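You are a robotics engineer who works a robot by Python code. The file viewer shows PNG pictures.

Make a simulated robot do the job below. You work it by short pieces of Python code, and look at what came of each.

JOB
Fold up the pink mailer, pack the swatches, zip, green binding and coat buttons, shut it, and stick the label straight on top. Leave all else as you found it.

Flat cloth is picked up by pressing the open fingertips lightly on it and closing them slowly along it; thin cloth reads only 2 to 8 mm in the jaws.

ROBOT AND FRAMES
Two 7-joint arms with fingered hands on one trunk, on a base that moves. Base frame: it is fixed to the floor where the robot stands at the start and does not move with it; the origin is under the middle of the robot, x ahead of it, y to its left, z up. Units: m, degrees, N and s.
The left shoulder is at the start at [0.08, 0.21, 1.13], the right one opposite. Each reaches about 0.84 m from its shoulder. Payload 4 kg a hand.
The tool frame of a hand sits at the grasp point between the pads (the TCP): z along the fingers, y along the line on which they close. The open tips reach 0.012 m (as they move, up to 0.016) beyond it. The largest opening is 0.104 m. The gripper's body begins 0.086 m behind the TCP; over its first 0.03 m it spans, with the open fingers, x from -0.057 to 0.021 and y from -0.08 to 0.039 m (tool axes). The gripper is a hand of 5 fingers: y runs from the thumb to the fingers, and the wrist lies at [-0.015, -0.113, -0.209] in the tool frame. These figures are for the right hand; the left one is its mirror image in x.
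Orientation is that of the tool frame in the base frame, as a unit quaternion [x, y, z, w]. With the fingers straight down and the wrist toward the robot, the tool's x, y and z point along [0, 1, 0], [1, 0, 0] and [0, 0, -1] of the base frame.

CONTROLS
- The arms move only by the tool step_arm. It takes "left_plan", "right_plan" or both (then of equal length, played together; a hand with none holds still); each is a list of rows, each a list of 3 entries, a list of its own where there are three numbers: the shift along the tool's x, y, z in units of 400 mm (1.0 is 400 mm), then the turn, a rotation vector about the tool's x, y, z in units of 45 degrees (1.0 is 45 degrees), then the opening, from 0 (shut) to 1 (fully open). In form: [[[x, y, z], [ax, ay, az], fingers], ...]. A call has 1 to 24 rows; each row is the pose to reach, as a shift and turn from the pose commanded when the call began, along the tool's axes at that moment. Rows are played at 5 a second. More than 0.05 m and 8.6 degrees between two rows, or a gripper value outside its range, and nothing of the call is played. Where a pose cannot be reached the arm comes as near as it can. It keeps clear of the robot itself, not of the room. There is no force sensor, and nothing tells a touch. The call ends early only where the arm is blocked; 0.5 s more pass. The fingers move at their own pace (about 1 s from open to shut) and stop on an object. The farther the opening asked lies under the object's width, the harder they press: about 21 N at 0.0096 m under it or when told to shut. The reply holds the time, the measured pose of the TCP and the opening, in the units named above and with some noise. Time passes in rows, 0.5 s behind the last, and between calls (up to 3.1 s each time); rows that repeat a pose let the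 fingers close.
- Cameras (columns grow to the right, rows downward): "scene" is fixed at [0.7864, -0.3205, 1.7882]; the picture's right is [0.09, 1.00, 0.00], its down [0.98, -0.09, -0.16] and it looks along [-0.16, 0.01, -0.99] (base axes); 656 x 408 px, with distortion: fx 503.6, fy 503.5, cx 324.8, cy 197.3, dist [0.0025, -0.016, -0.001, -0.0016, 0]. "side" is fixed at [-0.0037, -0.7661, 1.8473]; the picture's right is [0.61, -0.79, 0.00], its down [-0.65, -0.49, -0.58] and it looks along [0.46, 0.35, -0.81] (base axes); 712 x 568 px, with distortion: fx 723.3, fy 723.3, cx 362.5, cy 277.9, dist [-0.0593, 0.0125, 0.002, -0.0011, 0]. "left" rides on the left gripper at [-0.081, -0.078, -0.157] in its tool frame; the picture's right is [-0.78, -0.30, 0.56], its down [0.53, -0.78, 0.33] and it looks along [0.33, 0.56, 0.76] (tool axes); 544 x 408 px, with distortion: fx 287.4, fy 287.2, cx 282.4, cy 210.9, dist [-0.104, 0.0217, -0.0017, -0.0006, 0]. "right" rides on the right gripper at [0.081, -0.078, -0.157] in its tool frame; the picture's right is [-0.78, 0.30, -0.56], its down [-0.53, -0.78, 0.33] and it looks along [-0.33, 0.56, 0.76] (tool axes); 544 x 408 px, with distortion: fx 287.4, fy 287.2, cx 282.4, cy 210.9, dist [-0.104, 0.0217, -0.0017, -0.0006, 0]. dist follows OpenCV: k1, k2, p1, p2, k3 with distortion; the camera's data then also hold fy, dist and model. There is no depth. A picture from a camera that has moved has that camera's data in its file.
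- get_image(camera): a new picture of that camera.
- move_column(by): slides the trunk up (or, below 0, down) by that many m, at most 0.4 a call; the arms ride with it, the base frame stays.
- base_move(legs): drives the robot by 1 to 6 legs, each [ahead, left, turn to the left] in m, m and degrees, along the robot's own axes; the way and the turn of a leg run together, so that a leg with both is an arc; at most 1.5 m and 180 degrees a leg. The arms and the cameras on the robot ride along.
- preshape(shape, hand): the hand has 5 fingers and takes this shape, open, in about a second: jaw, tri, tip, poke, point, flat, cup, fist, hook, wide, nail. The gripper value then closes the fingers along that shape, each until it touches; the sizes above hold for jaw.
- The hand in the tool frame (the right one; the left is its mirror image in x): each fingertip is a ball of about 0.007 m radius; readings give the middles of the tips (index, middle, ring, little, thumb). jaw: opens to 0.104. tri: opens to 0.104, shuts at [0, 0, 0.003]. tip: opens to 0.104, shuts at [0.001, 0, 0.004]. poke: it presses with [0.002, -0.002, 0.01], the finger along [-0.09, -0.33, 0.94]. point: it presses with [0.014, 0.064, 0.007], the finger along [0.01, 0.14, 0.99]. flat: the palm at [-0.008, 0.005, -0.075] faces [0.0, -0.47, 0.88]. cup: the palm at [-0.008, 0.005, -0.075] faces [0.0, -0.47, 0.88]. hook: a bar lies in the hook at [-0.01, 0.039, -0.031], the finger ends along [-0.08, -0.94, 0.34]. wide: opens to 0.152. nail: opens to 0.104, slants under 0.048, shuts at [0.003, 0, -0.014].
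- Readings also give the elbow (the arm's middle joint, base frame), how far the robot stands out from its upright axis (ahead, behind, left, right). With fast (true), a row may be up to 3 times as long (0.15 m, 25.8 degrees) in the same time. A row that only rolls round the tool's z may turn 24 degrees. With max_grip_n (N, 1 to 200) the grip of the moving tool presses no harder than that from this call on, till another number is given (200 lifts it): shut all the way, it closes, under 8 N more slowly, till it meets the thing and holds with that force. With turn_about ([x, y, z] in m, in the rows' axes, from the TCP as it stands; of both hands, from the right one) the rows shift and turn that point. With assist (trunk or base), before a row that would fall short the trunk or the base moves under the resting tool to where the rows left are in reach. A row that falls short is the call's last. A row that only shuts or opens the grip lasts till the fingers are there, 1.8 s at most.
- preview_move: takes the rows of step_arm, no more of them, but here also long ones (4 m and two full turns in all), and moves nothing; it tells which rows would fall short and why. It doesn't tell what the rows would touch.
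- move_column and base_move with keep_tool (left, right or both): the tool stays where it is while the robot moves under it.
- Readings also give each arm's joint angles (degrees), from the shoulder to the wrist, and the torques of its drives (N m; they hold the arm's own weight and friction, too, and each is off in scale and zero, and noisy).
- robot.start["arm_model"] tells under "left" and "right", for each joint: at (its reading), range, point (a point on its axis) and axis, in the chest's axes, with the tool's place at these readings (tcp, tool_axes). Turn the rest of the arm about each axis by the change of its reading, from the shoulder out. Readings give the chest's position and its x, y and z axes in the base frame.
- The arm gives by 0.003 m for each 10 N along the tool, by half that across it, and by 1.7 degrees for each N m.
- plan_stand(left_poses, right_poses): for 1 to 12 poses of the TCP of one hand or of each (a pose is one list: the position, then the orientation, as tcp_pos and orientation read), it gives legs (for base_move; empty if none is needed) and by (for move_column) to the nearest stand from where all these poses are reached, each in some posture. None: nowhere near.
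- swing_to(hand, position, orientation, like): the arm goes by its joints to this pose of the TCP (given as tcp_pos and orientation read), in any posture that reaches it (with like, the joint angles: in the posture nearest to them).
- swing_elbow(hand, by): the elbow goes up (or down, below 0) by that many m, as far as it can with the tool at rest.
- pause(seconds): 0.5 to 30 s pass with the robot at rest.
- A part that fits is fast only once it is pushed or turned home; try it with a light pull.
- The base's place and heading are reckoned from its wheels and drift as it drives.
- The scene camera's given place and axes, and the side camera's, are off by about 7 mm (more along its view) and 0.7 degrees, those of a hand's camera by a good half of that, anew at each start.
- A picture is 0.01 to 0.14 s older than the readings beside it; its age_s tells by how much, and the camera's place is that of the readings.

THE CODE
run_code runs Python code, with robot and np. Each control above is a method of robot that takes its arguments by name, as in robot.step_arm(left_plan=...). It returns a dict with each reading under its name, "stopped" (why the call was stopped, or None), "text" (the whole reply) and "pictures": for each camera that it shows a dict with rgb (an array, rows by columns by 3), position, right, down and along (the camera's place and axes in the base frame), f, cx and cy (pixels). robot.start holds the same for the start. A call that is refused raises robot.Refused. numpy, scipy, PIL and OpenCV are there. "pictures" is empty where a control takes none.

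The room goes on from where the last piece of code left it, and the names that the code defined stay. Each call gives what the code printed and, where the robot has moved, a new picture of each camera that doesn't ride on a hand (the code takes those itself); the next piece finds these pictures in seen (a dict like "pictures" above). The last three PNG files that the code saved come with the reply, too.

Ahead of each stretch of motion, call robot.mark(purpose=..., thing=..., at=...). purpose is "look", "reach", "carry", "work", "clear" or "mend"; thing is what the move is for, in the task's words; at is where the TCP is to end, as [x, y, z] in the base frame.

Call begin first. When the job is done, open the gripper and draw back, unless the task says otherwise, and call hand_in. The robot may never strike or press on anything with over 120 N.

Request:
begin()

```text
The code runs in /workdir/runs/start0.
t: 0.0
left_tcp_pos: [0.4828, 0.2163, 0.8486]
left_orientation: [0.707, 0.707, -0.001, 0.0]
left_grip_width: 0.1036
left_shape: jaw
left_fingertips: [[-0.0055, 0.0581, 0.0029], [0.0105, 0.0587, 0.0037], [0.0275, 0.0594, 0.0], [0.0427, 0.0563, -0.0188], [0.0001, -0.0589, 0.0017]]
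left_joint angles: [5.2, 19.6, -1.0, 113.2, 2.8, -95.8, -2.8]
left_joint torques: [-0.25, 8.45, -0.05, 4.91, 0.08, 0.82, 0.05]
left_elbow: [0.1617, 0.2167, 0.8416]
right_tcp_pos: [0.4163, -0.2, 0.8983]
right_orientation: [0.707, 0.707, -0.001, -0.001]
right_grip_width: 0.1036
right_shape: jaw
right_fingertips: [[0.0061, 0.0587, 0.0033], [-0.0117, 0.0587, 0.0043], [-0.0275, 0.0592, -0.0002], [-0.0434, 0.0577, -0.0192], [-0.0001, -0.0589, 0.0016]]
right_joint angles: [0.0, 19.8, 1.8, 129.2, 0.6, -111.9, -1.5]
right_joint torques: [0.26, 5.02, 0.36, 3.56, 0.08, 0.71, 0.04]
right_elbow: [0.1658, -0.2081, 0.8422]
trunk travel left (down, up): [-0.505, 0.335]
robot x, y, heading: [0.0018, 0.001, 0.2]
stands out: [0.559, 0.27, 0.28, 0.275]
chest position: [0.001, 0.0009, 1.1293]
chest axes: [[1.0, 0.0, -0.002], [0.0, 1.0, 0.0], [0.002, 0.0, 1.0]]
at 0 s; pictures: scene, side
```

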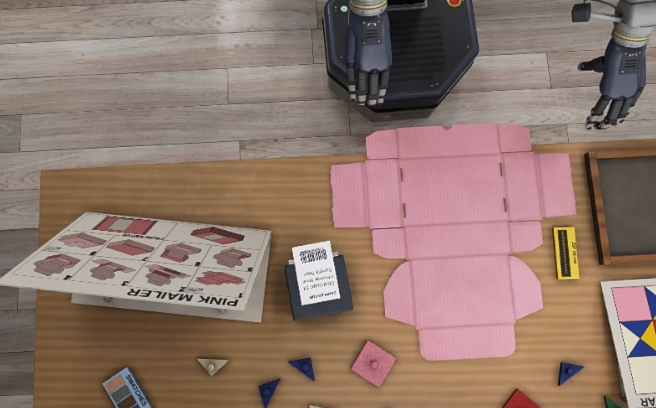

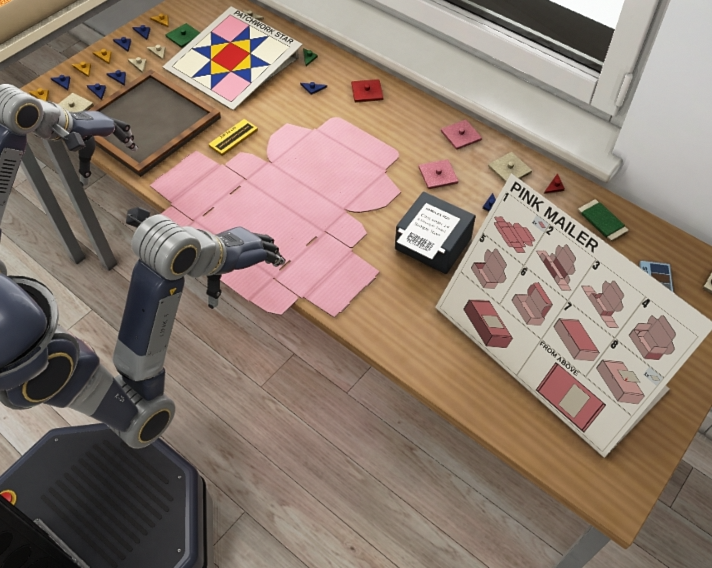

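```python
import numpy as np, cv2, os
from PIL import Image
print(robot.start.keys())
print(robot.start['arm_model'])
for c in ['scene','side','left','right']:
    r=robot.get_image(camera=c)
    p=r['pictures'][c]
    print(c,{k:v for k,v in p.items() if k!='rgb'})
    Image.fromarray(p['rgb']).save(f'{c}0.png')
    globals()['P_'+c]=p
print(r['text'])
def up(p,box,s,name):
    im=Image.fromarray(p['rgb'] if isinstance(p,dict) else p).crop(box)
    im=im.resize((im.width*s,im.height*s),Image.LANCZOS); im.save(name)
up(P_side,(430,160,712,470),4,'card.png')
up(P_left,(0,0,544,408),2,'l.png')
up(P_right,(0,0,544,408),2,'r.png')
print(os.getcwd())
```

```text
dict_keys(['stopped', 'text', 't', 'left_tcp_pos', 'left_orientation', 'left_grip_width', 'left_shape', 'left_fingertips', 'left_joint angles', 'left_joint torques', 'left_elbow', 'right_tcp_pos', 'right_orientation', 'right_grip_width', 'right_shape', 'right_fingertips', 'right_joint angles', 'right_joint torques', 'right_elbow', 'trunk travel left (down, up)', 'robot x, y, heading', 'stands out', 'chest position', 'chest axes', 'pictures', 'arm_model'])
{'left': {'at': [5.16, 19.6, -1.05, 113.24, 2.81, -95.84, -2.84], 'range': [[-107.0, 107.0], [-66.0, 124.0], [-147.0, 147.0], [2.0, 147.0], [-164.0, 164.0], [-115.0, 115.0], [-172.0, 172.0]], 'point': [[0.0775, 0.2099, 0.0703], [0.0777, 0.2099, 0.0003], [0.1079, 0.2127, -0.0845], [0.1597, 0.2177, -0.2889], [0.2162, 0.2213, -0.2088], [0.3652, 0.2314, -0.0698], [0.4075, 0.2314, -0.1256]], 'axis': [[-0.002, 0.0, 1.0], [0.09, -0.9959, 0.0001], [-0.336, -0.0302, 0.9414], [0.0728, -0.9973, -0.006], [-0.7302, -0.0492, -0.6815], [0.0394, -0.9988, 0.0299], [-0.6043, 0.0, 0.7968]], 'slides': [False, False, False, False, False, False, False], 'tcp': [0.4793, 0.2163, -0.2787],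 'tool_axes': [[0.0001, 1.0, 0.0], [1.0, -0.0001, 0.0031], [0.0031, 0.0, -1.0]]}, 'right': {'at': [-0.02, 19.77, 1.78, 129.22, 0.57, -111.94, -1.46], 'range': [[-107.0, 107.0], [-66.0, 124.0], [-147.0, 147.0], [2.0, 147.0], [-164.0, 164.0], [-115.0, 115.0], [-172.0, 172.0]], 'point': [[0.0775, -0.2101, 0.0702], [0.0777, -0.2101, 0.0002], [0.1083, -0.21, -0.0844], [0.161, -0.2094, -0.2887], [0.1931, -0.2113, -0.196], [0.2977, -0.2162, -0.021], [0.34, -0.2162, -0.0768]], 'axis': [[0.002, 0.0, -1.0], [0.0003, -1.0, 0.0], [0.3402, 0.0002, -0.9403], [-0.0289, -0.9995, -0.0106], [0.5131, -0.0239, 0.858], [-0.0204, -0.9997, -0.0157], [0.6043, 0.0002, -0.7968]], 'slides': [False, False, False, False, False, False, False], 'tcp': [0.4118, -0.2011, -0.2299], 'tool_axes': [[0.0, 1.0, 0.0003], [1.0, 0.0, 0.0031], [0.0031, 0.0003, -1.0]]}}
scene {'position': array([ 0.7864, -0.3205,  1.7882]), 'right': array([0.0883, 0.9961, 0.    ]), 'down': array([ 0.9828, -0.0872, -0.1625]), 'along': array([-0.1619,  0.0144, -0.9867]), 'f': 503.6, 'cx': 324.8, 'cy': 197.3, 'fy': 503.5, 'dist': array([ 0.0025, -0.016 , -0.001 , -0.0016,  0.    ]), 'model': 'radial', 'age_s': 0.087}
side {'position': array([-0.0037, -0.7661,  1.8473]), 'right': array([ 0.6074, -0.7944,  0.    ]), 'down': array([-0.647 , -0.4947, -0.5803]), 'along': array([ 0.461 ,  0.3525, -0.8144]), 'f': 723.3, 'cx': 362.5, 'cy': 277.9, 'fy': 723.3, 'dist': array([-0.0593,  0.0125,  0.002 , -0.0011,  0.    ]), 'model': 'radial', 'age_s': 0.072}
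left {'position': array([0.4057, 0.1343, 1.0065]), 'right': array([-0.2984, -0.7754, -0.5566]), 'down': array([-0.7759,  0.5366, -0.3316]), 'along': array([ 0.5558,  0.3329, -0.7617]), 'f': 287.4, 'cx': 282.4, 'cy': 210.9, 'fy': 287.2, 'dist': array([-0.104 ,  0.0217, -0.0017, -0.0006,  0.    ]), 'model': 'radial', 'age_s': 0.085}
right {'position': array([ 0.338 , -0.1203,  1.0559]), 'right': array([ 0.2965, -0.7766,  0.5558]), 'down': array([-0.7772, -0.5344, -0.3322]), 'along': array([ 0.5551, -0.3335, -0.7621]), 'f': 287.4, 'cx': 282.4, 'cy': 210.9, 'fy': 287.2, 'dist': array([-0.104 ,  0.0217, -0.0017, -0.0006,  0.    ]), 'model': 'radial', 'age_s': 0.103}
taken
/workdir/runs/start0
at 0 s; pictures: card.png, l.png, r.png
```

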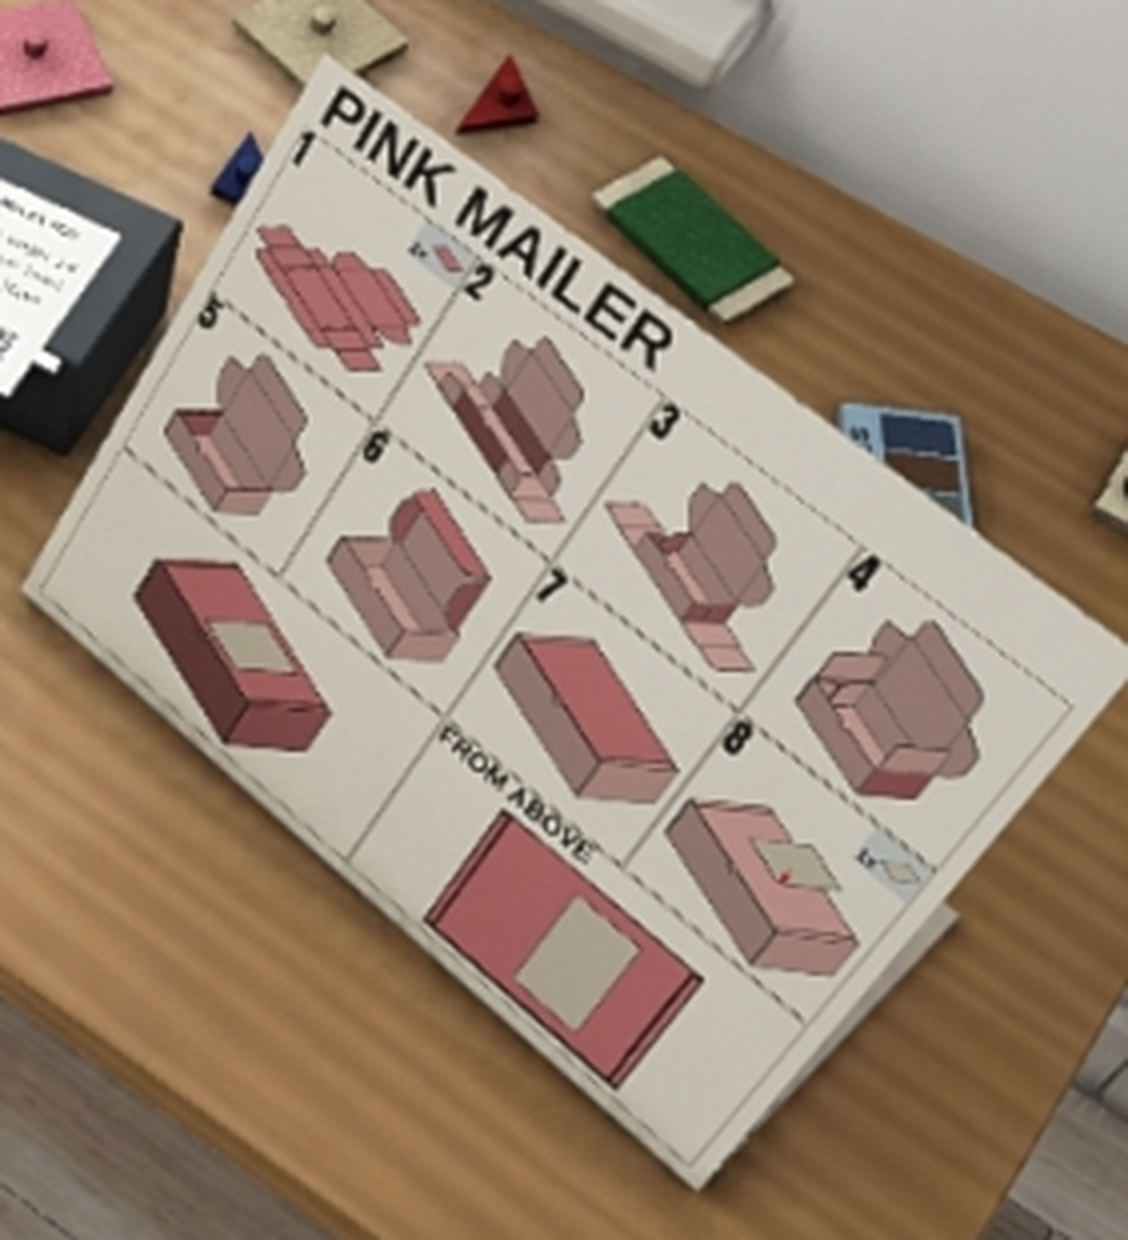

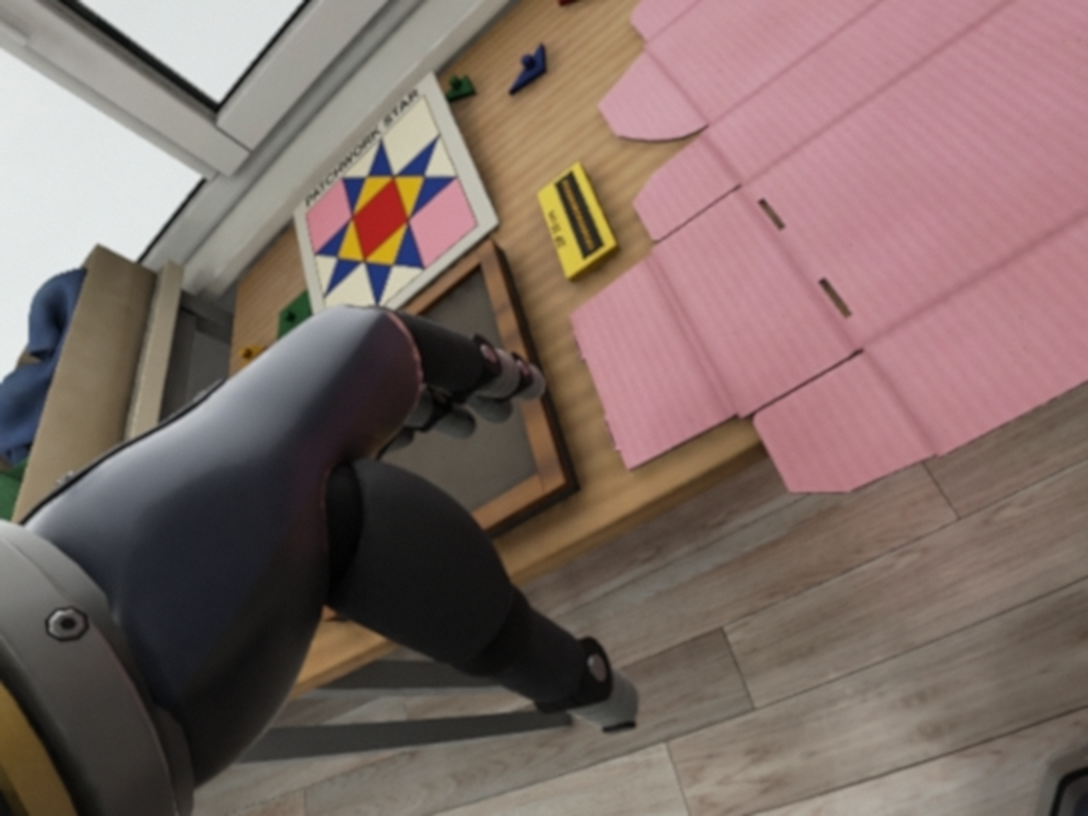

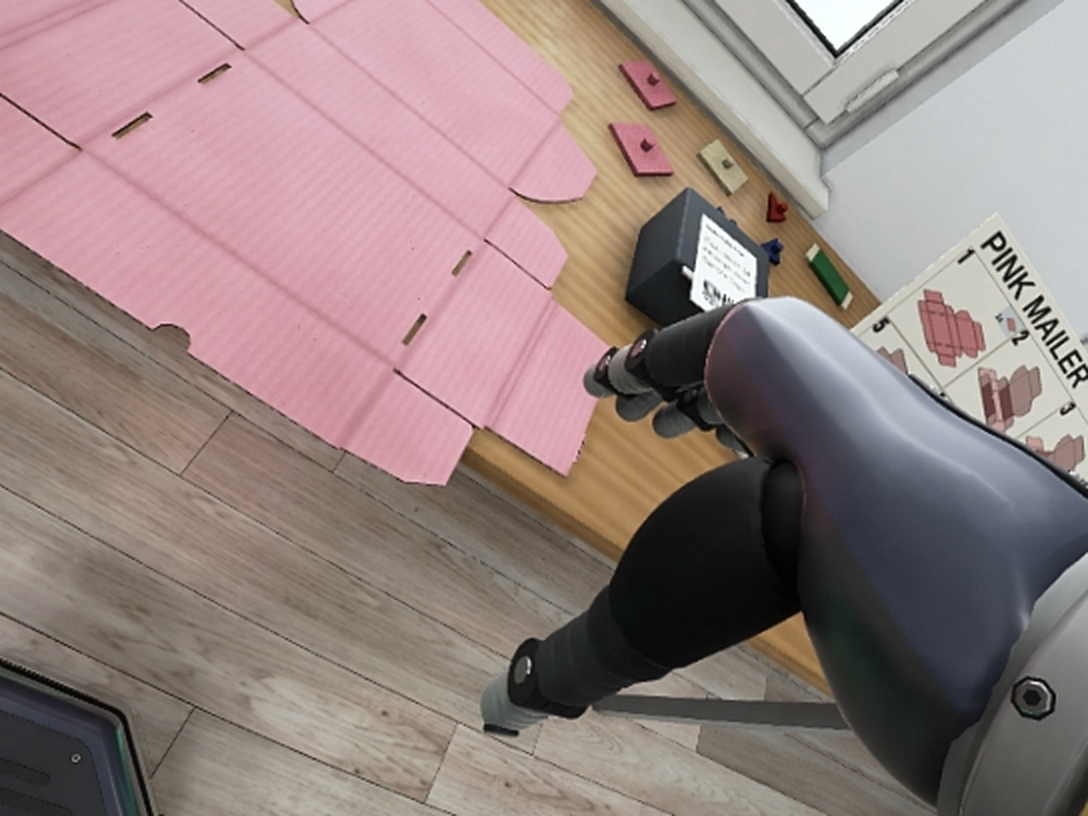

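```python
def stack(c,n=8):
    a=np.mean([robot.get_image(camera=c)['pictures'][c]['rgb'].astype(float) for i in range(n)],0)
    return a.round().astype(np.uint8)
S0=stack('scene'); D0=stack('side')
up(S0,(270,100,610,380),4,'a.png')
up(D0,(0,0,712,568),2,'b.png')
up(S0,(0,190,328,408),4,'c.png')
print(robot.get_image(camera='scene')['t'] if 't' in r else r.keys())
```

```text
dict_keys(['stopped', 'text', 'taken', 'pictures'])
at 0 s; pictures: a.png, b.png, c.png
```

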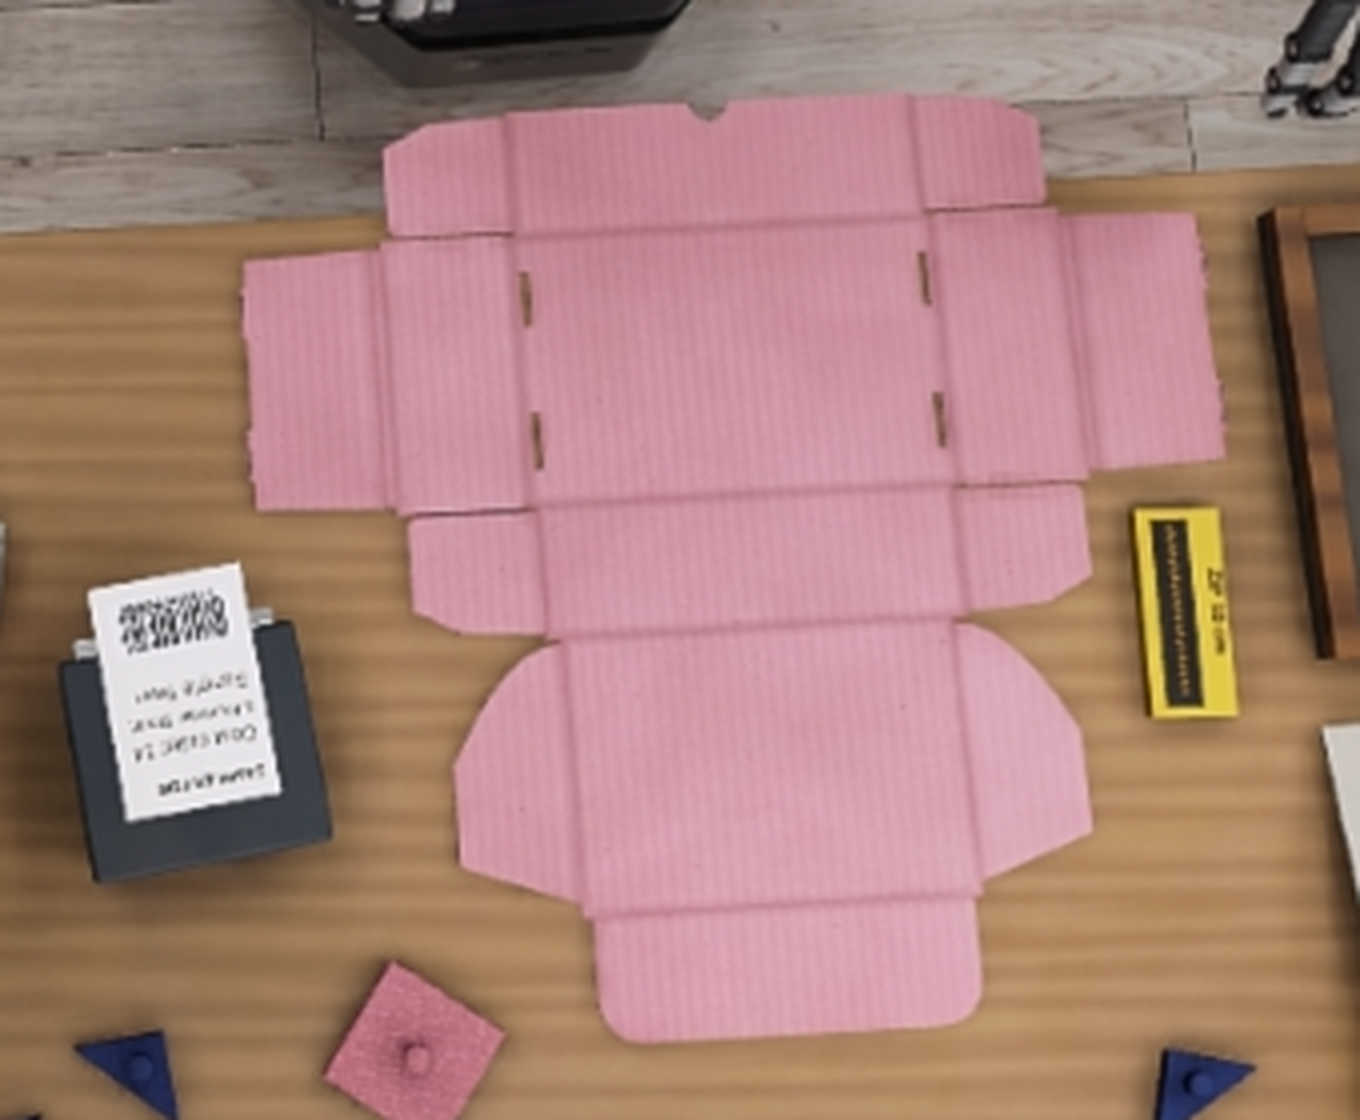

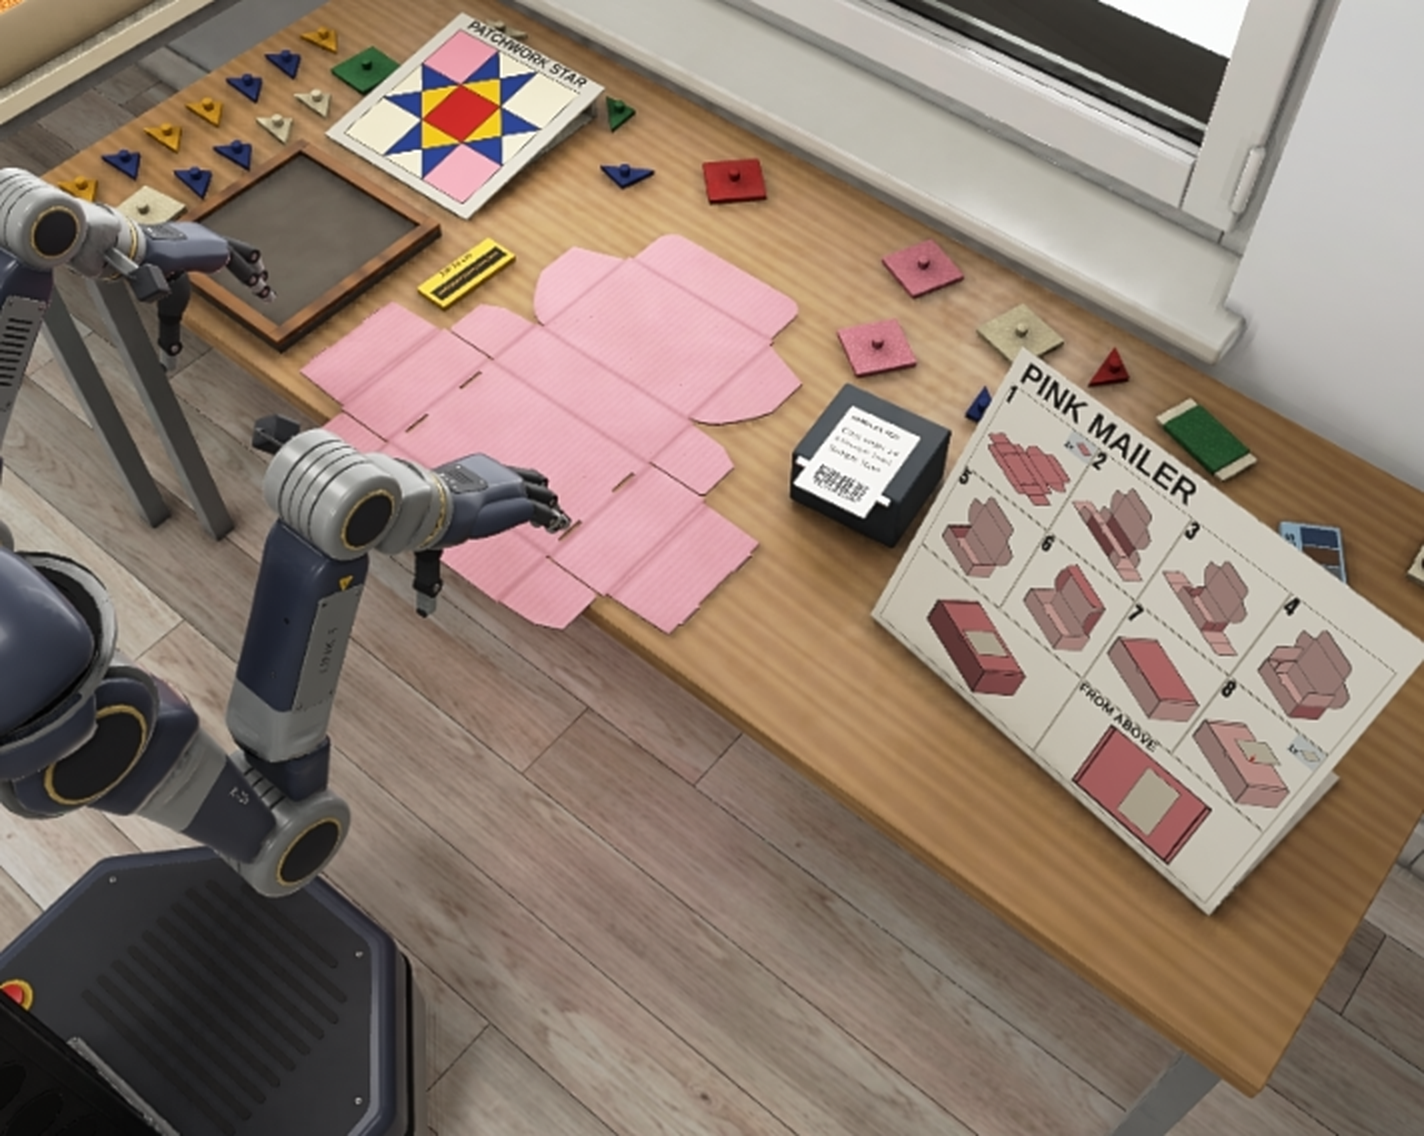

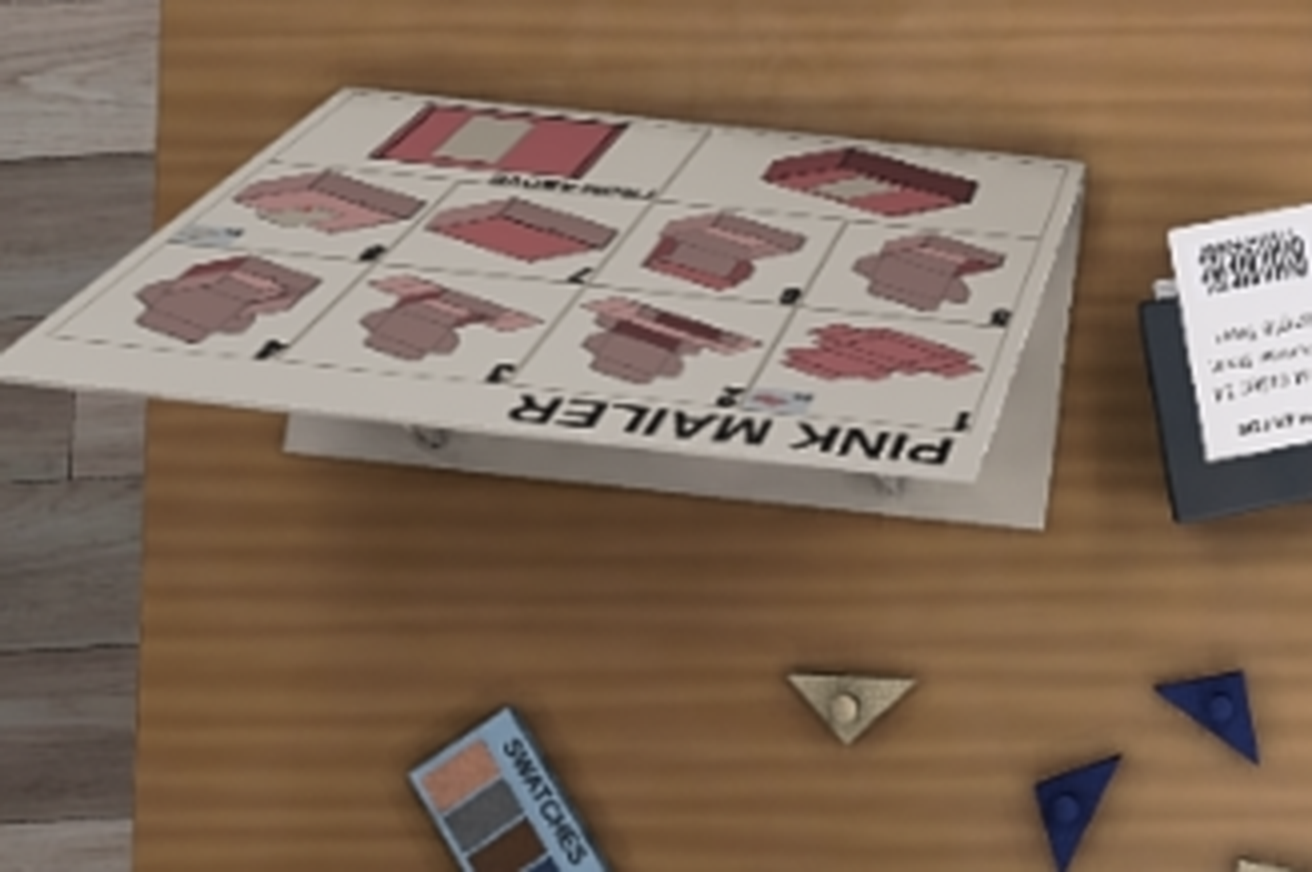

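```python
from scipy.spatial.transform import Rotation as Rot, Slerp
from scipy.optimize import least_squares
np.set_printoptions(precision=4,suppress=True,linewidth=160)
def KM(p): return np.array([[p['f'],0,p['cx']],[0,p.get('fy',p['f']),p['cy']],[0,0,1.]])
def RM(p): return np.array([p['right'],p['down'],p['along']]).T
def ray(p,uv):
    n=cv2.undistortPointsIter(np.array(uv,float).reshape(-1,1,2),KM(p),np.array(p['dist'],float),None,None,(3,50,1e-9)).reshape(-1,2)[0]
    d=RM(p)@np.array([n[0],n[1],1]); return d/np.linalg.norm(d)
def onz(p,uv,z):
    d=ray(p,uv); o=np.array(p['position']); return o+d*(z-o[2])/d[2]
def proj(p,X):
    X=np.array(X,float).reshape(-1,3); c=(X-np.array(p['position']))@RM(p)
    uv,_=cv2.projectPoints(c,np.zeros(3),np.zeros(3),KM(p),np.array(p['dist'],float)); return uv.reshape(-1,2)
def tri(obs):
    A=np.zeros((3,3));b=np.zeros(3)
    for p,uv in obs:
        d=ray(p,uv);M=np.eye(3)-np.outer(d,d);A+=M;b+=M@np.array(p['position'])
    X=np.linalg.solve(A,b)
    return X,[np.round(proj(p,X)[0]-uv,1) for p,uv in obs]
def sa(u,v): return (270+(u+.5)/4-.5,100+(v+.5)/4-.5)
def x2(u,v): return ((u+.5)/2-.5,(v+.5)/2-.5)
pts={
'slotRfront':[(P_scene,sa(526,298)),(P_side,x2(571,529)),(P_right,x2(414,329))],
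'slotRback':[(P_scene,sa(537,441)),(P_side,x2(624,482)),(P_right,x2(461,263))],
'slotLfront':[(P_scene,sa(924,278)),(P_side,x2(417,422)),(P_right,x2(132,125)),(P_left,x2(835,298))],
'slotLback':[(P_scene,sa(939,419)),(P_side,x2(470,379)),(P_right,x2(214,73)),(P_left,x2(771,214))],
'Rinner_front':[(P_scene,sa(245,263)),(P_side,x2(670,632)),(P_right,x2(567,475))],
'Linner_front':[(P_scene,sa(1194,214)),(P_side,x2(301,371)),(P_left,x2(629,468))],
'Linner_back':[(P_scene,sa(1225,458)),(P_side,x2(390,302)),(P_left,x2(571,317))],
}
for k,o in pts.items():
    print(k,tri(o),'| fixed only',tri(o[:2])[0])
print(tri(pts['slotLfront'][2:]),tri(pts['slotLback'][2:]))
```

```text
slotRfront (array([ 0.5742, -0.1359,  0.7167]), [array([-0.4, -0.1]), array([ 0.5, -1.5]), array([-1.1,  1.5])]) | fixed only [ 0.5735 -0.1343  0.7115]
slotRback (array([ 0.652 , -0.1385,  0.7149]), [array([-0.4, -0.3]), array([ 0.6, -1.6]), array([-1.1,  1.4])]) | fixed only [ 0.6519 -0.1366  0.7084]
slotLfront (array([0.5836, 0.0828, 0.7129]), [array([-0.3,  0.8]), array([ 0.9, -1.1]), array([-4.2, -0.3]), array([ 2.5, -0.4])]) | fixed only [0.5816 0.0844 0.7104]
slotLback (array([0.6605, 0.0797, 0.7136]), [array([-0.3,  0.2]), array([ 1. , -1.1]), array([-3.2,  0. ]), array([ 1.5, -0.8])]) | fixed only [0.6594 0.082  0.7096]
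Rinner_front (array([ 0.5417, -0.2857,  0.7155]), [array([-0.1,  0.2]), array([ 0.6, -2.1]), array([-1.1,  2.6])]) | fixed only [ 0.54   -0.2853  0.7099]
Linner_front (array([0.5601, 0.2341, 0.7144]), [array([-1.1,  0.2]), array([ 0.4, -1.9]), array([1. , 2.8])]) | fixed only [0.559  0.2386 0.7076]
Linner_back (array([0.6926, 0.2306, 0.7125]), [array([-0.7, -0.9]), array([ 1.5, -1.2]), array([-0.5,  2. ])]) | fixed only [0.6935 0.2373 0.7037]
(array([0.5908, 0.0836, 0.7056]), [array([-0.6,  0.7]), array([-0.5, -1. ])]) (array([0.668 , 0.0802, 0.7076]), [array([-0.5,  0.8]), array([-0.5, -1. ])])
at 0 s; pictures: none, as the robot has not moved
```

```python
L0=stack('left'); R0=stack('right')
up(L0,(270,0,544,260),5,'a.png')
up(R0,(130,0,400,260),5,'b.png')
up(D0,(140,105,420,330),5,'c.png')
```

```text
at 0 s; pictures: a.png, b.png, c.png
```

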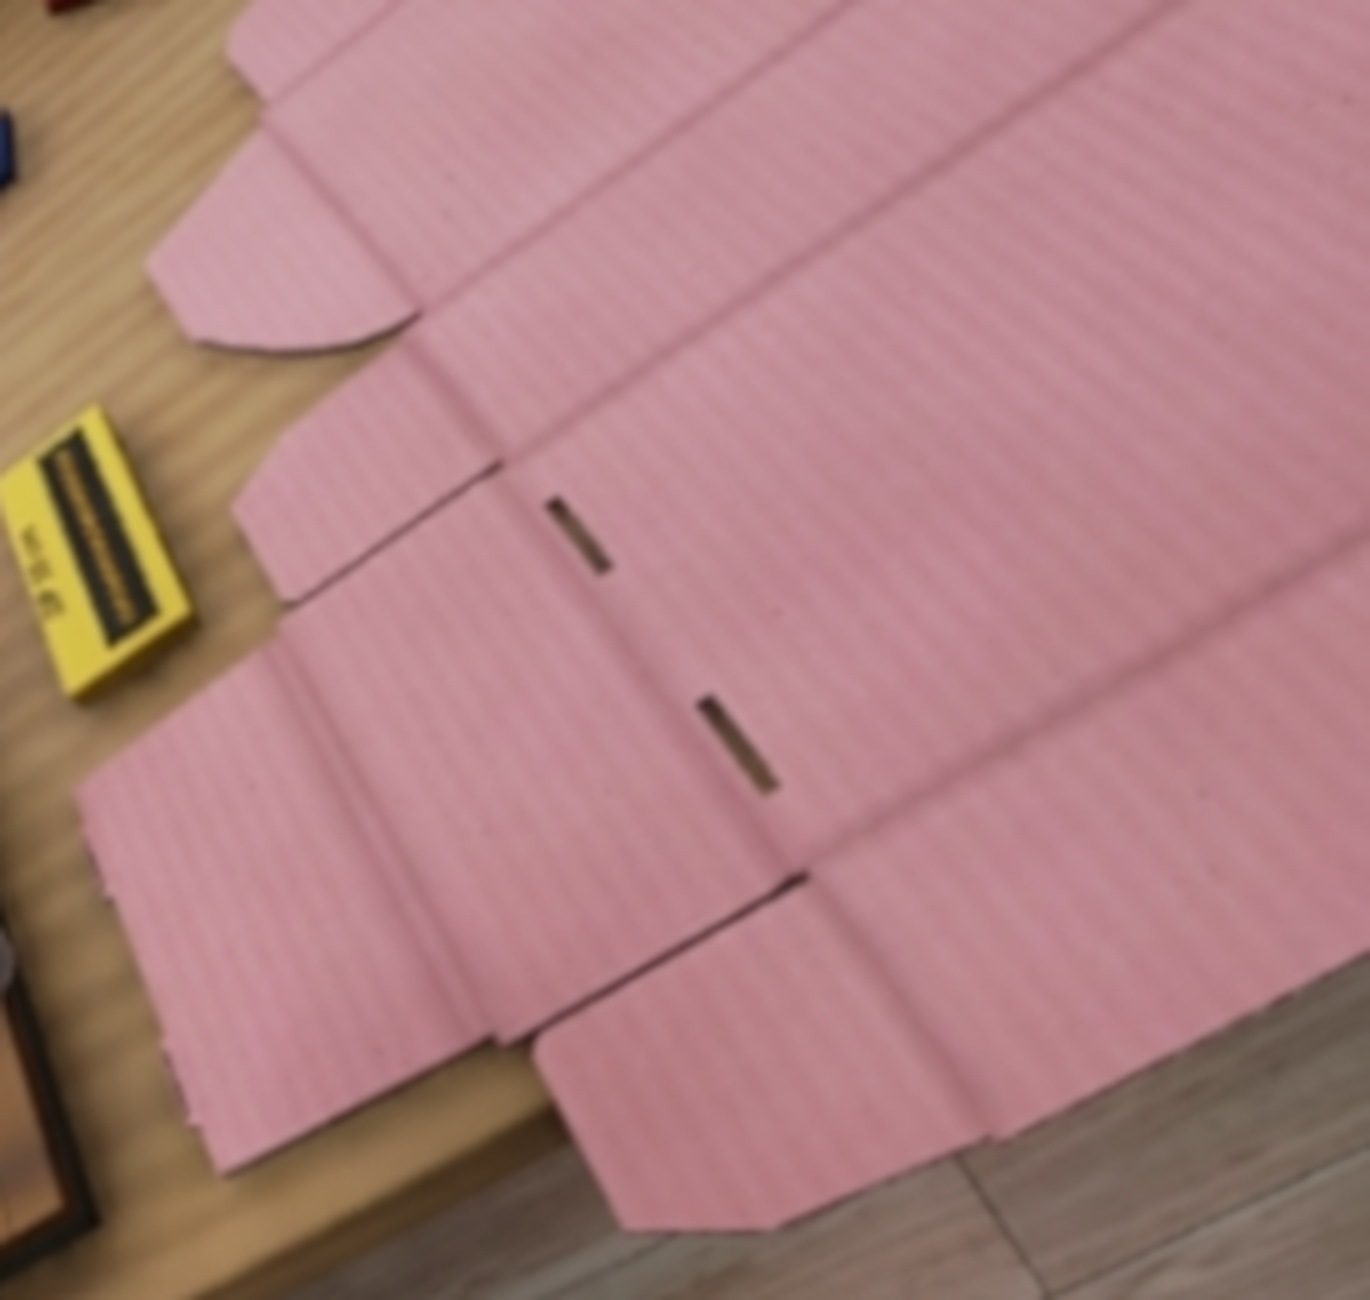

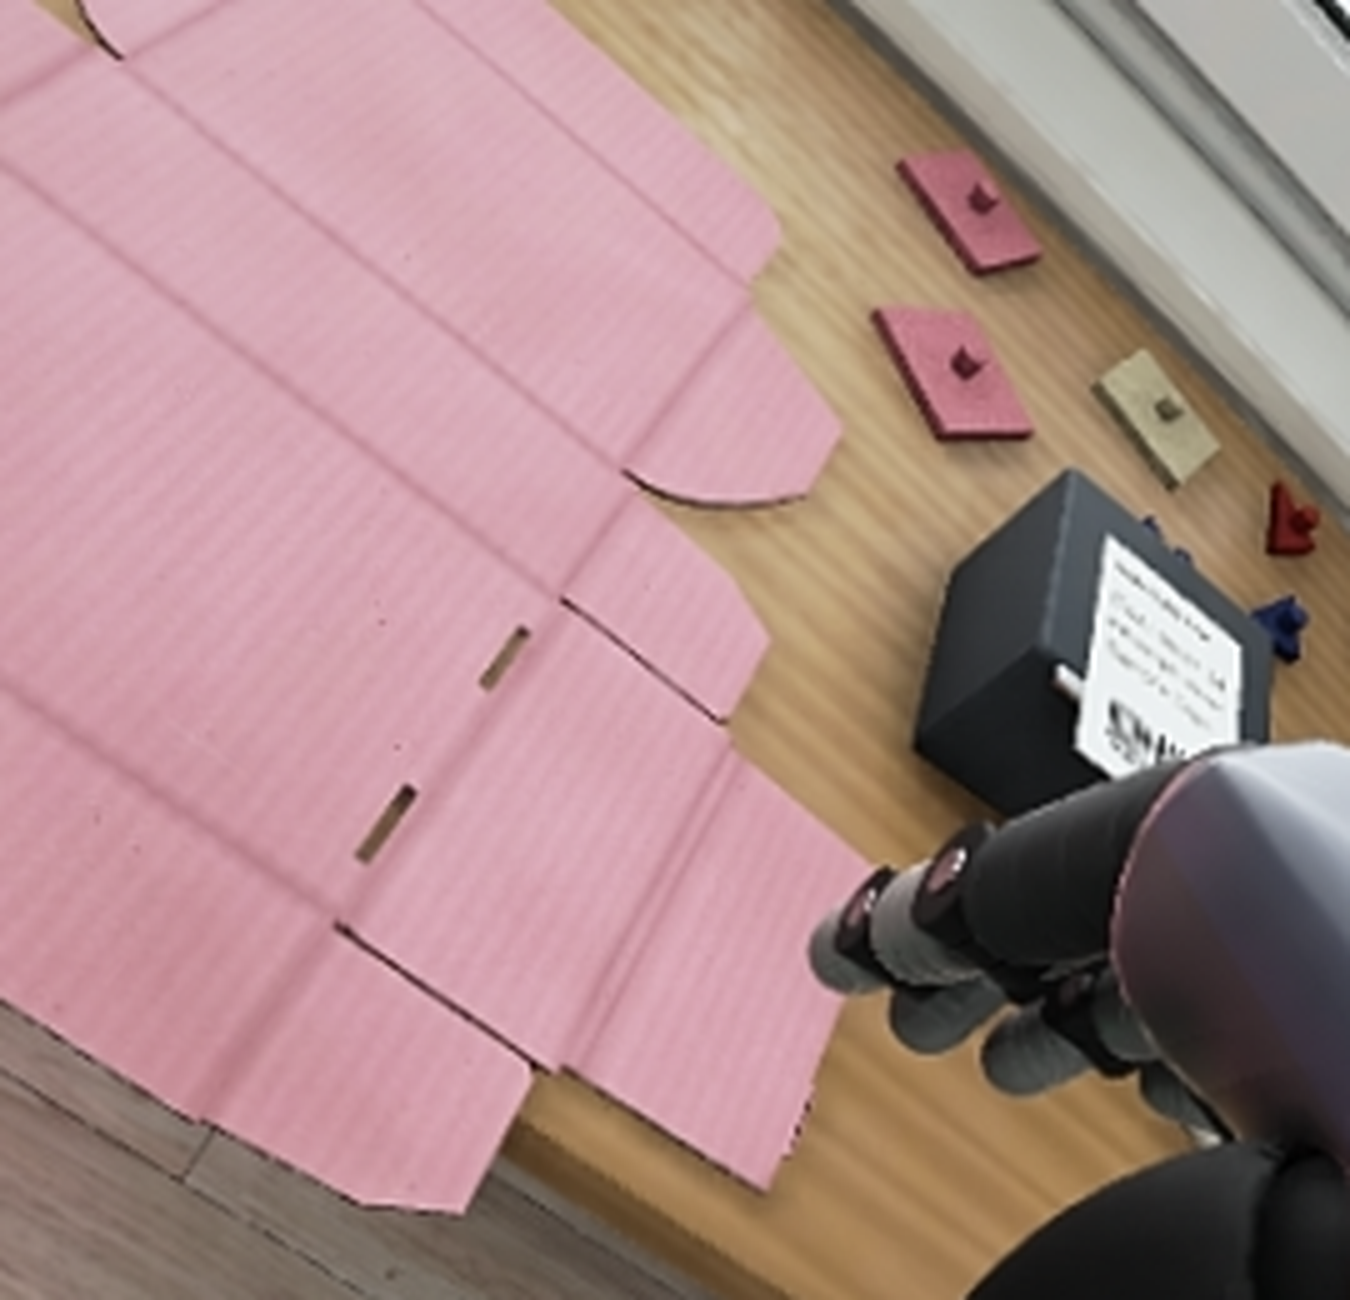

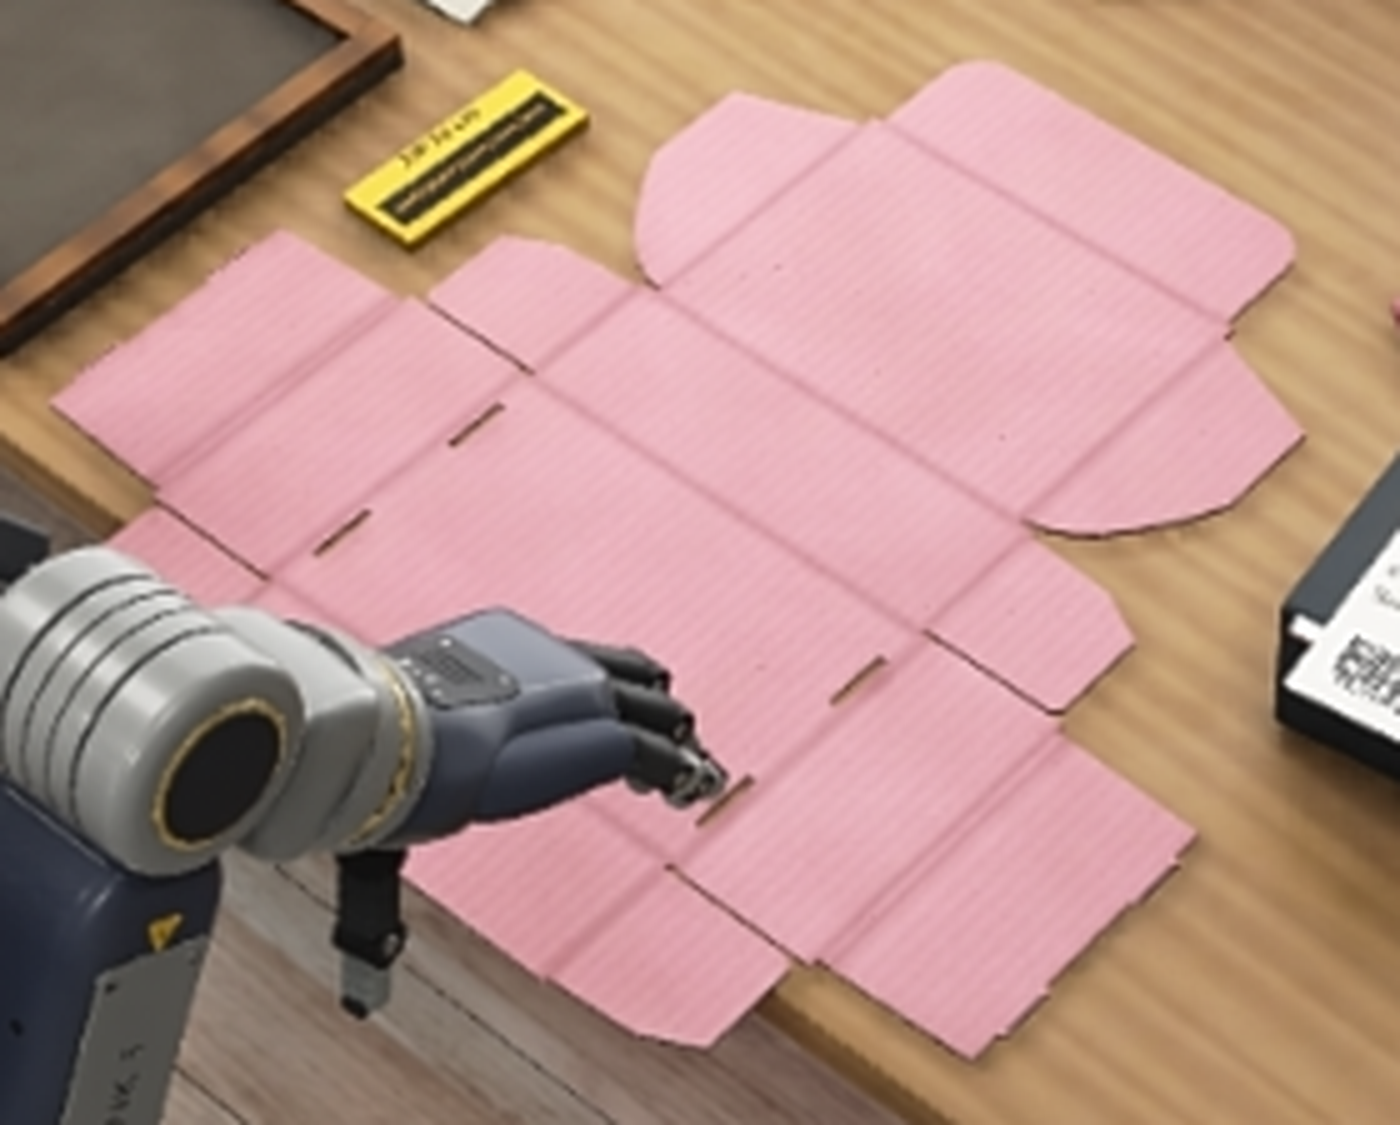

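```python
def cr(x0,y0,s): return lambda u,v:(x0+(u+.5)/s-.5,y0+(v+.5)/s-.5)
la=cr(270,0,5); ra=cr(130,0,5); da=cr(140,105,5)
OB={
'slotRf':dict(scene=sa(526,298),side=da(725,801),right=ra(386,823)),
'slotRb':dict(scene=sa(537,441),side=da(859,680),right=ra(504,657)),
'slotLf':dict(scene=sa(924,278),side=da(342,532),right=x2(132,125),left=la(737,745)),
'slotLb':dict(scene=sa(939,419),side=da(476,424),right=x2(214,73),left=la(578,536)),
'Rin_f':dict(scene=sa(244,263),side=da(973,1057),right=ra(767,1190)),
'Rin_b':dict(scene=sa(257,510),side=da(1197,831)),
'Lin_f':dict(scene=sa(1194,214),side=da(50,404),left=la(223,1172)),
'Lin_b':dict(scene=sa(1225,458),side=da(280,229),left=la(75,793)),
'baseRf':dict(scene=sa(512,234),side=da(668,865),right=ra(336,925)),
'baseRb':dict(scene=sa(530,509),side=da(926,631),right=ra(562,598)),
'baseLf':dict(scene=sa(928,211),side=da(268,577),left=la(806,876),right=x2(80,148)),
'baseLb':dict(scene=sa(958,486),side=da(533,372),left=la(501,463),right=x2(244,48)),
'wingR_tip':dict(scene=sa(461,864),side=da(1305,436),right=ra(843,430)),
'wingL_tip':dict(scene=sa(1092,830),side=da(735,92),left=la(143,265)),
'wingR_root':dict(scene=sa(560,640),side=da(1025,521),right=ra(622,470)),
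'wingL_root':dict(scene=sa(957,620),side=da(660,288),right=ra(123,57),left=la(421,314)),
'earRb_tip':dict(scene=sa(414,611),side=da(1135,645),right=ra(771,638)),
'earLb_tip':dict(scene=sa(1092,575),side=da(503,236),left=la(231,510)),
'earRf_tip':dict(scene=sa(384,149),side=da(708,1046),right=ra(462,1213)),
'earLf_tip':dict(scene=sa(1038,118),left=la(626,1230)),
'frontR':dict(scene=sa(505,113),side=da(545,980),right=ra(198,1122)),
'frontL':dict(scene=sa(912,94),left=la(998,1141)),
'lidR':dict(scene=sa(584,917),side=da(1233,332),right=ra(752,292)),
'lidL':dict(scene=sa(983,893),side=da(877,119),left=la(263,112)),
'outRf':dict(scene=sa(381,241),side=da(812,965),right=ra(552,1073)),
'outLf':dict(scene=sa(1057,208),side=da(155,498),left=la(505,1047)),
}
CAM0=dict(scene=P_scene,side=P_side,left=P_left,right=P_right)
def adj(p,d):
    q=dict(p); R=Rot.from_rotvec(d[3:6]).as_matrix()@RM(p)
    q['position']=np.array(p['position'])+d[:3]; q['right'],q['down'],q['along']=R.T; return q
names=list(OB); cams=list(CAM0)
def res(x):
    r=[];C={c:adj(CAM0[c],x[6*i:6*i+6]) for i,c in enumerate(cams)}
    for i,c in enumerate(cams):
        s=1 if i<2 else .55
        r+=list(x[6*i:6*i+3]/(.005*s))+list(x[6*i+3:6*i+6]/(np.radians(.45)*s))
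    for j,n in enumerate(names):
        X=[x[25+2*j],x[26+2*j],x[24]]
        for c,uv in OB[n].items(): r+=list((proj(C[c],X)[0]-uv)/.4)
    return np.array(r)
x0=np.r_[np.zeros(24),.712,np.concatenate([onz(P_scene,OB[n]['scene'],.712)[:2] for n in names])]
s=least_squares(res,x0,loss='soft_l1'); x=s.x
print(x[:24].reshape(4,6),x[24],np.sqrt(np.mean(s.fun[24:]**2)), np.sqrt(np.diag(np.linalg.inv(s.jac.T@s.jac)))[24:27])
PT={n:np.array([x[25+2*j],x[26+2*j],x[24]]) for j,n in enumerate(names)}
CA={c:adj(CAM0[c],x[6*i:6*i+6]) for i,c in enumerate(cams)}
ctr=np.mean([PT[k] for k in ['slotRf','slotRb','slotLf','slotLb']],0)
v=PT['Lin_f']-PT['Rin_f']+PT['Lin_b']-PT['Rin_b']; yaw=np.arctan2(-v[0],v[1]); print(ctr,np.degrees(yaw))
Rb=Rot.from_euler('z',yaw).as_matrix()
for n in names: print(n,PT[n],((PT[n]-ctr)@Rb)[:2])
Z=x[24]
for n,uv in dict(flapend=sa(800,1036),edgeA=sa(50,232),edgeB=sa(1300,167),ribR1=sa(373,300),ribR2=sa(386,300),slotA=sa(524,271),slotB=sa(528,326)).items():
    X=onz(CA['scene'],uv,Z); print(n,X,((X-ctr)@Rb)[:2])
```

```text
[[ 0.0017  0.0009 -0.0028 -0.0022 -0.0043 -0.0018]
 [-0.0011 -0.0013  0.0018 -0.0019 -0.0042 -0.0019]
 [-0.0006 -0.0015  0.0003 -0.0011 -0.0009  0.0085]
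 [ 0.0004  0.0017 -0.      0.0021  0.0083 -0.0049]] 0.7068692264027797 0.6584668651163343 [0.0028 0.0022 0.0025]
[ 0.6239 -0.0272  0.7069] -2.135245135352141
slotRf [ 0.5803 -0.1351  0.7069] [-0.0395 -0.1094]
slotRb [ 0.659  -0.1381  0.7069] [ 0.0392 -0.1095]
slotLf [0.589  0.0836 0.7069] [-0.0389  0.1095]
slotLb [0.6671 0.0807 0.7069] [0.0392 0.1094]
Rin_f [ 0.5464 -0.2871  0.7069] [-0.0677 -0.2626]
Rin_b [ 0.6821 -0.2916  0.7069] [ 0.068  -0.2621]
Lin_f [0.5665 0.2363 0.7069] [-0.0671  0.2612]
Lin_b [0.701  0.232  0.7069] [0.0674 0.2619]
baseRf [ 0.5434 -0.1383  0.7069] [-0.0763 -0.114 ]
baseRb [ 0.6954 -0.1437  0.7069] [ 0.0759 -0.1137]
baseLf [0.5526 0.0899 0.7069] [-0.0755  0.1144]
baseLb [0.7048 0.0833 0.7069] [0.0768 0.1135]
wingR_tip [ 0.877  -0.2033  0.7069] [ 0.2595 -0.1665]
wingL_tip [0.8907 0.1287 0.7069] [0.2609 0.1657]
wingR_root [ 0.7665 -0.1379  0.7069] [ 0.1466 -0.1053]
wingL_root [0.7752 0.0725 0.7069] [0.1476 0.1053]
earRb_tip [ 0.7437 -0.214   0.7069] [ 0.1267 -0.1822]
earLb_tip [0.7576 0.1499 0.7069] [0.1271 0.1819]
earRf_tip [ 0.4896 -0.2048  0.7069] [-0.1275 -0.1825]
earLf_tip [0.505  0.1597 0.7069] [-0.1258  0.1823]
frontR [ 0.4747 -0.1352  0.7069] [-0.145  -0.1135]
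frontL [0.4843 0.0915 0.7069] [-0.1438  0.1134]
lidR [ 0.9095 -0.1419  0.7069] [ 0.2897 -0.104 ]
lidL [0.9168 0.0651 0.7069] [0.2893 0.1032]
outRf [ 0.541  -0.2112  0.7069] [-0.0759 -0.1869]
outLf [0.556  0.1621 0.7069] [-0.0749  0.1867]
flapend [ 0.9794 -0.0382  0.7069] [0.3557 0.0023]
edgeA [ 0.5197 -0.3913  0.7069] [-0.0906 -0.3677]
edgeB [0.5456 0.3    0.7069] [-0.0904  0.3241]
ribR1 [ 0.5736 -0.2185  0.7069] [-0.0431 -0.193 ]
ribR2 [ 0.5742 -0.2115  0.7069] [-0.0428 -0.186 ]
slotA [ 0.5649 -0.1345  0.7069] [-0.0549 -0.1094]
slotB [ 0.5956 -0.1358  0.7069] [-0.0242 -0.1096]
at 0 s; pictures: none, as the robot has not moved
```

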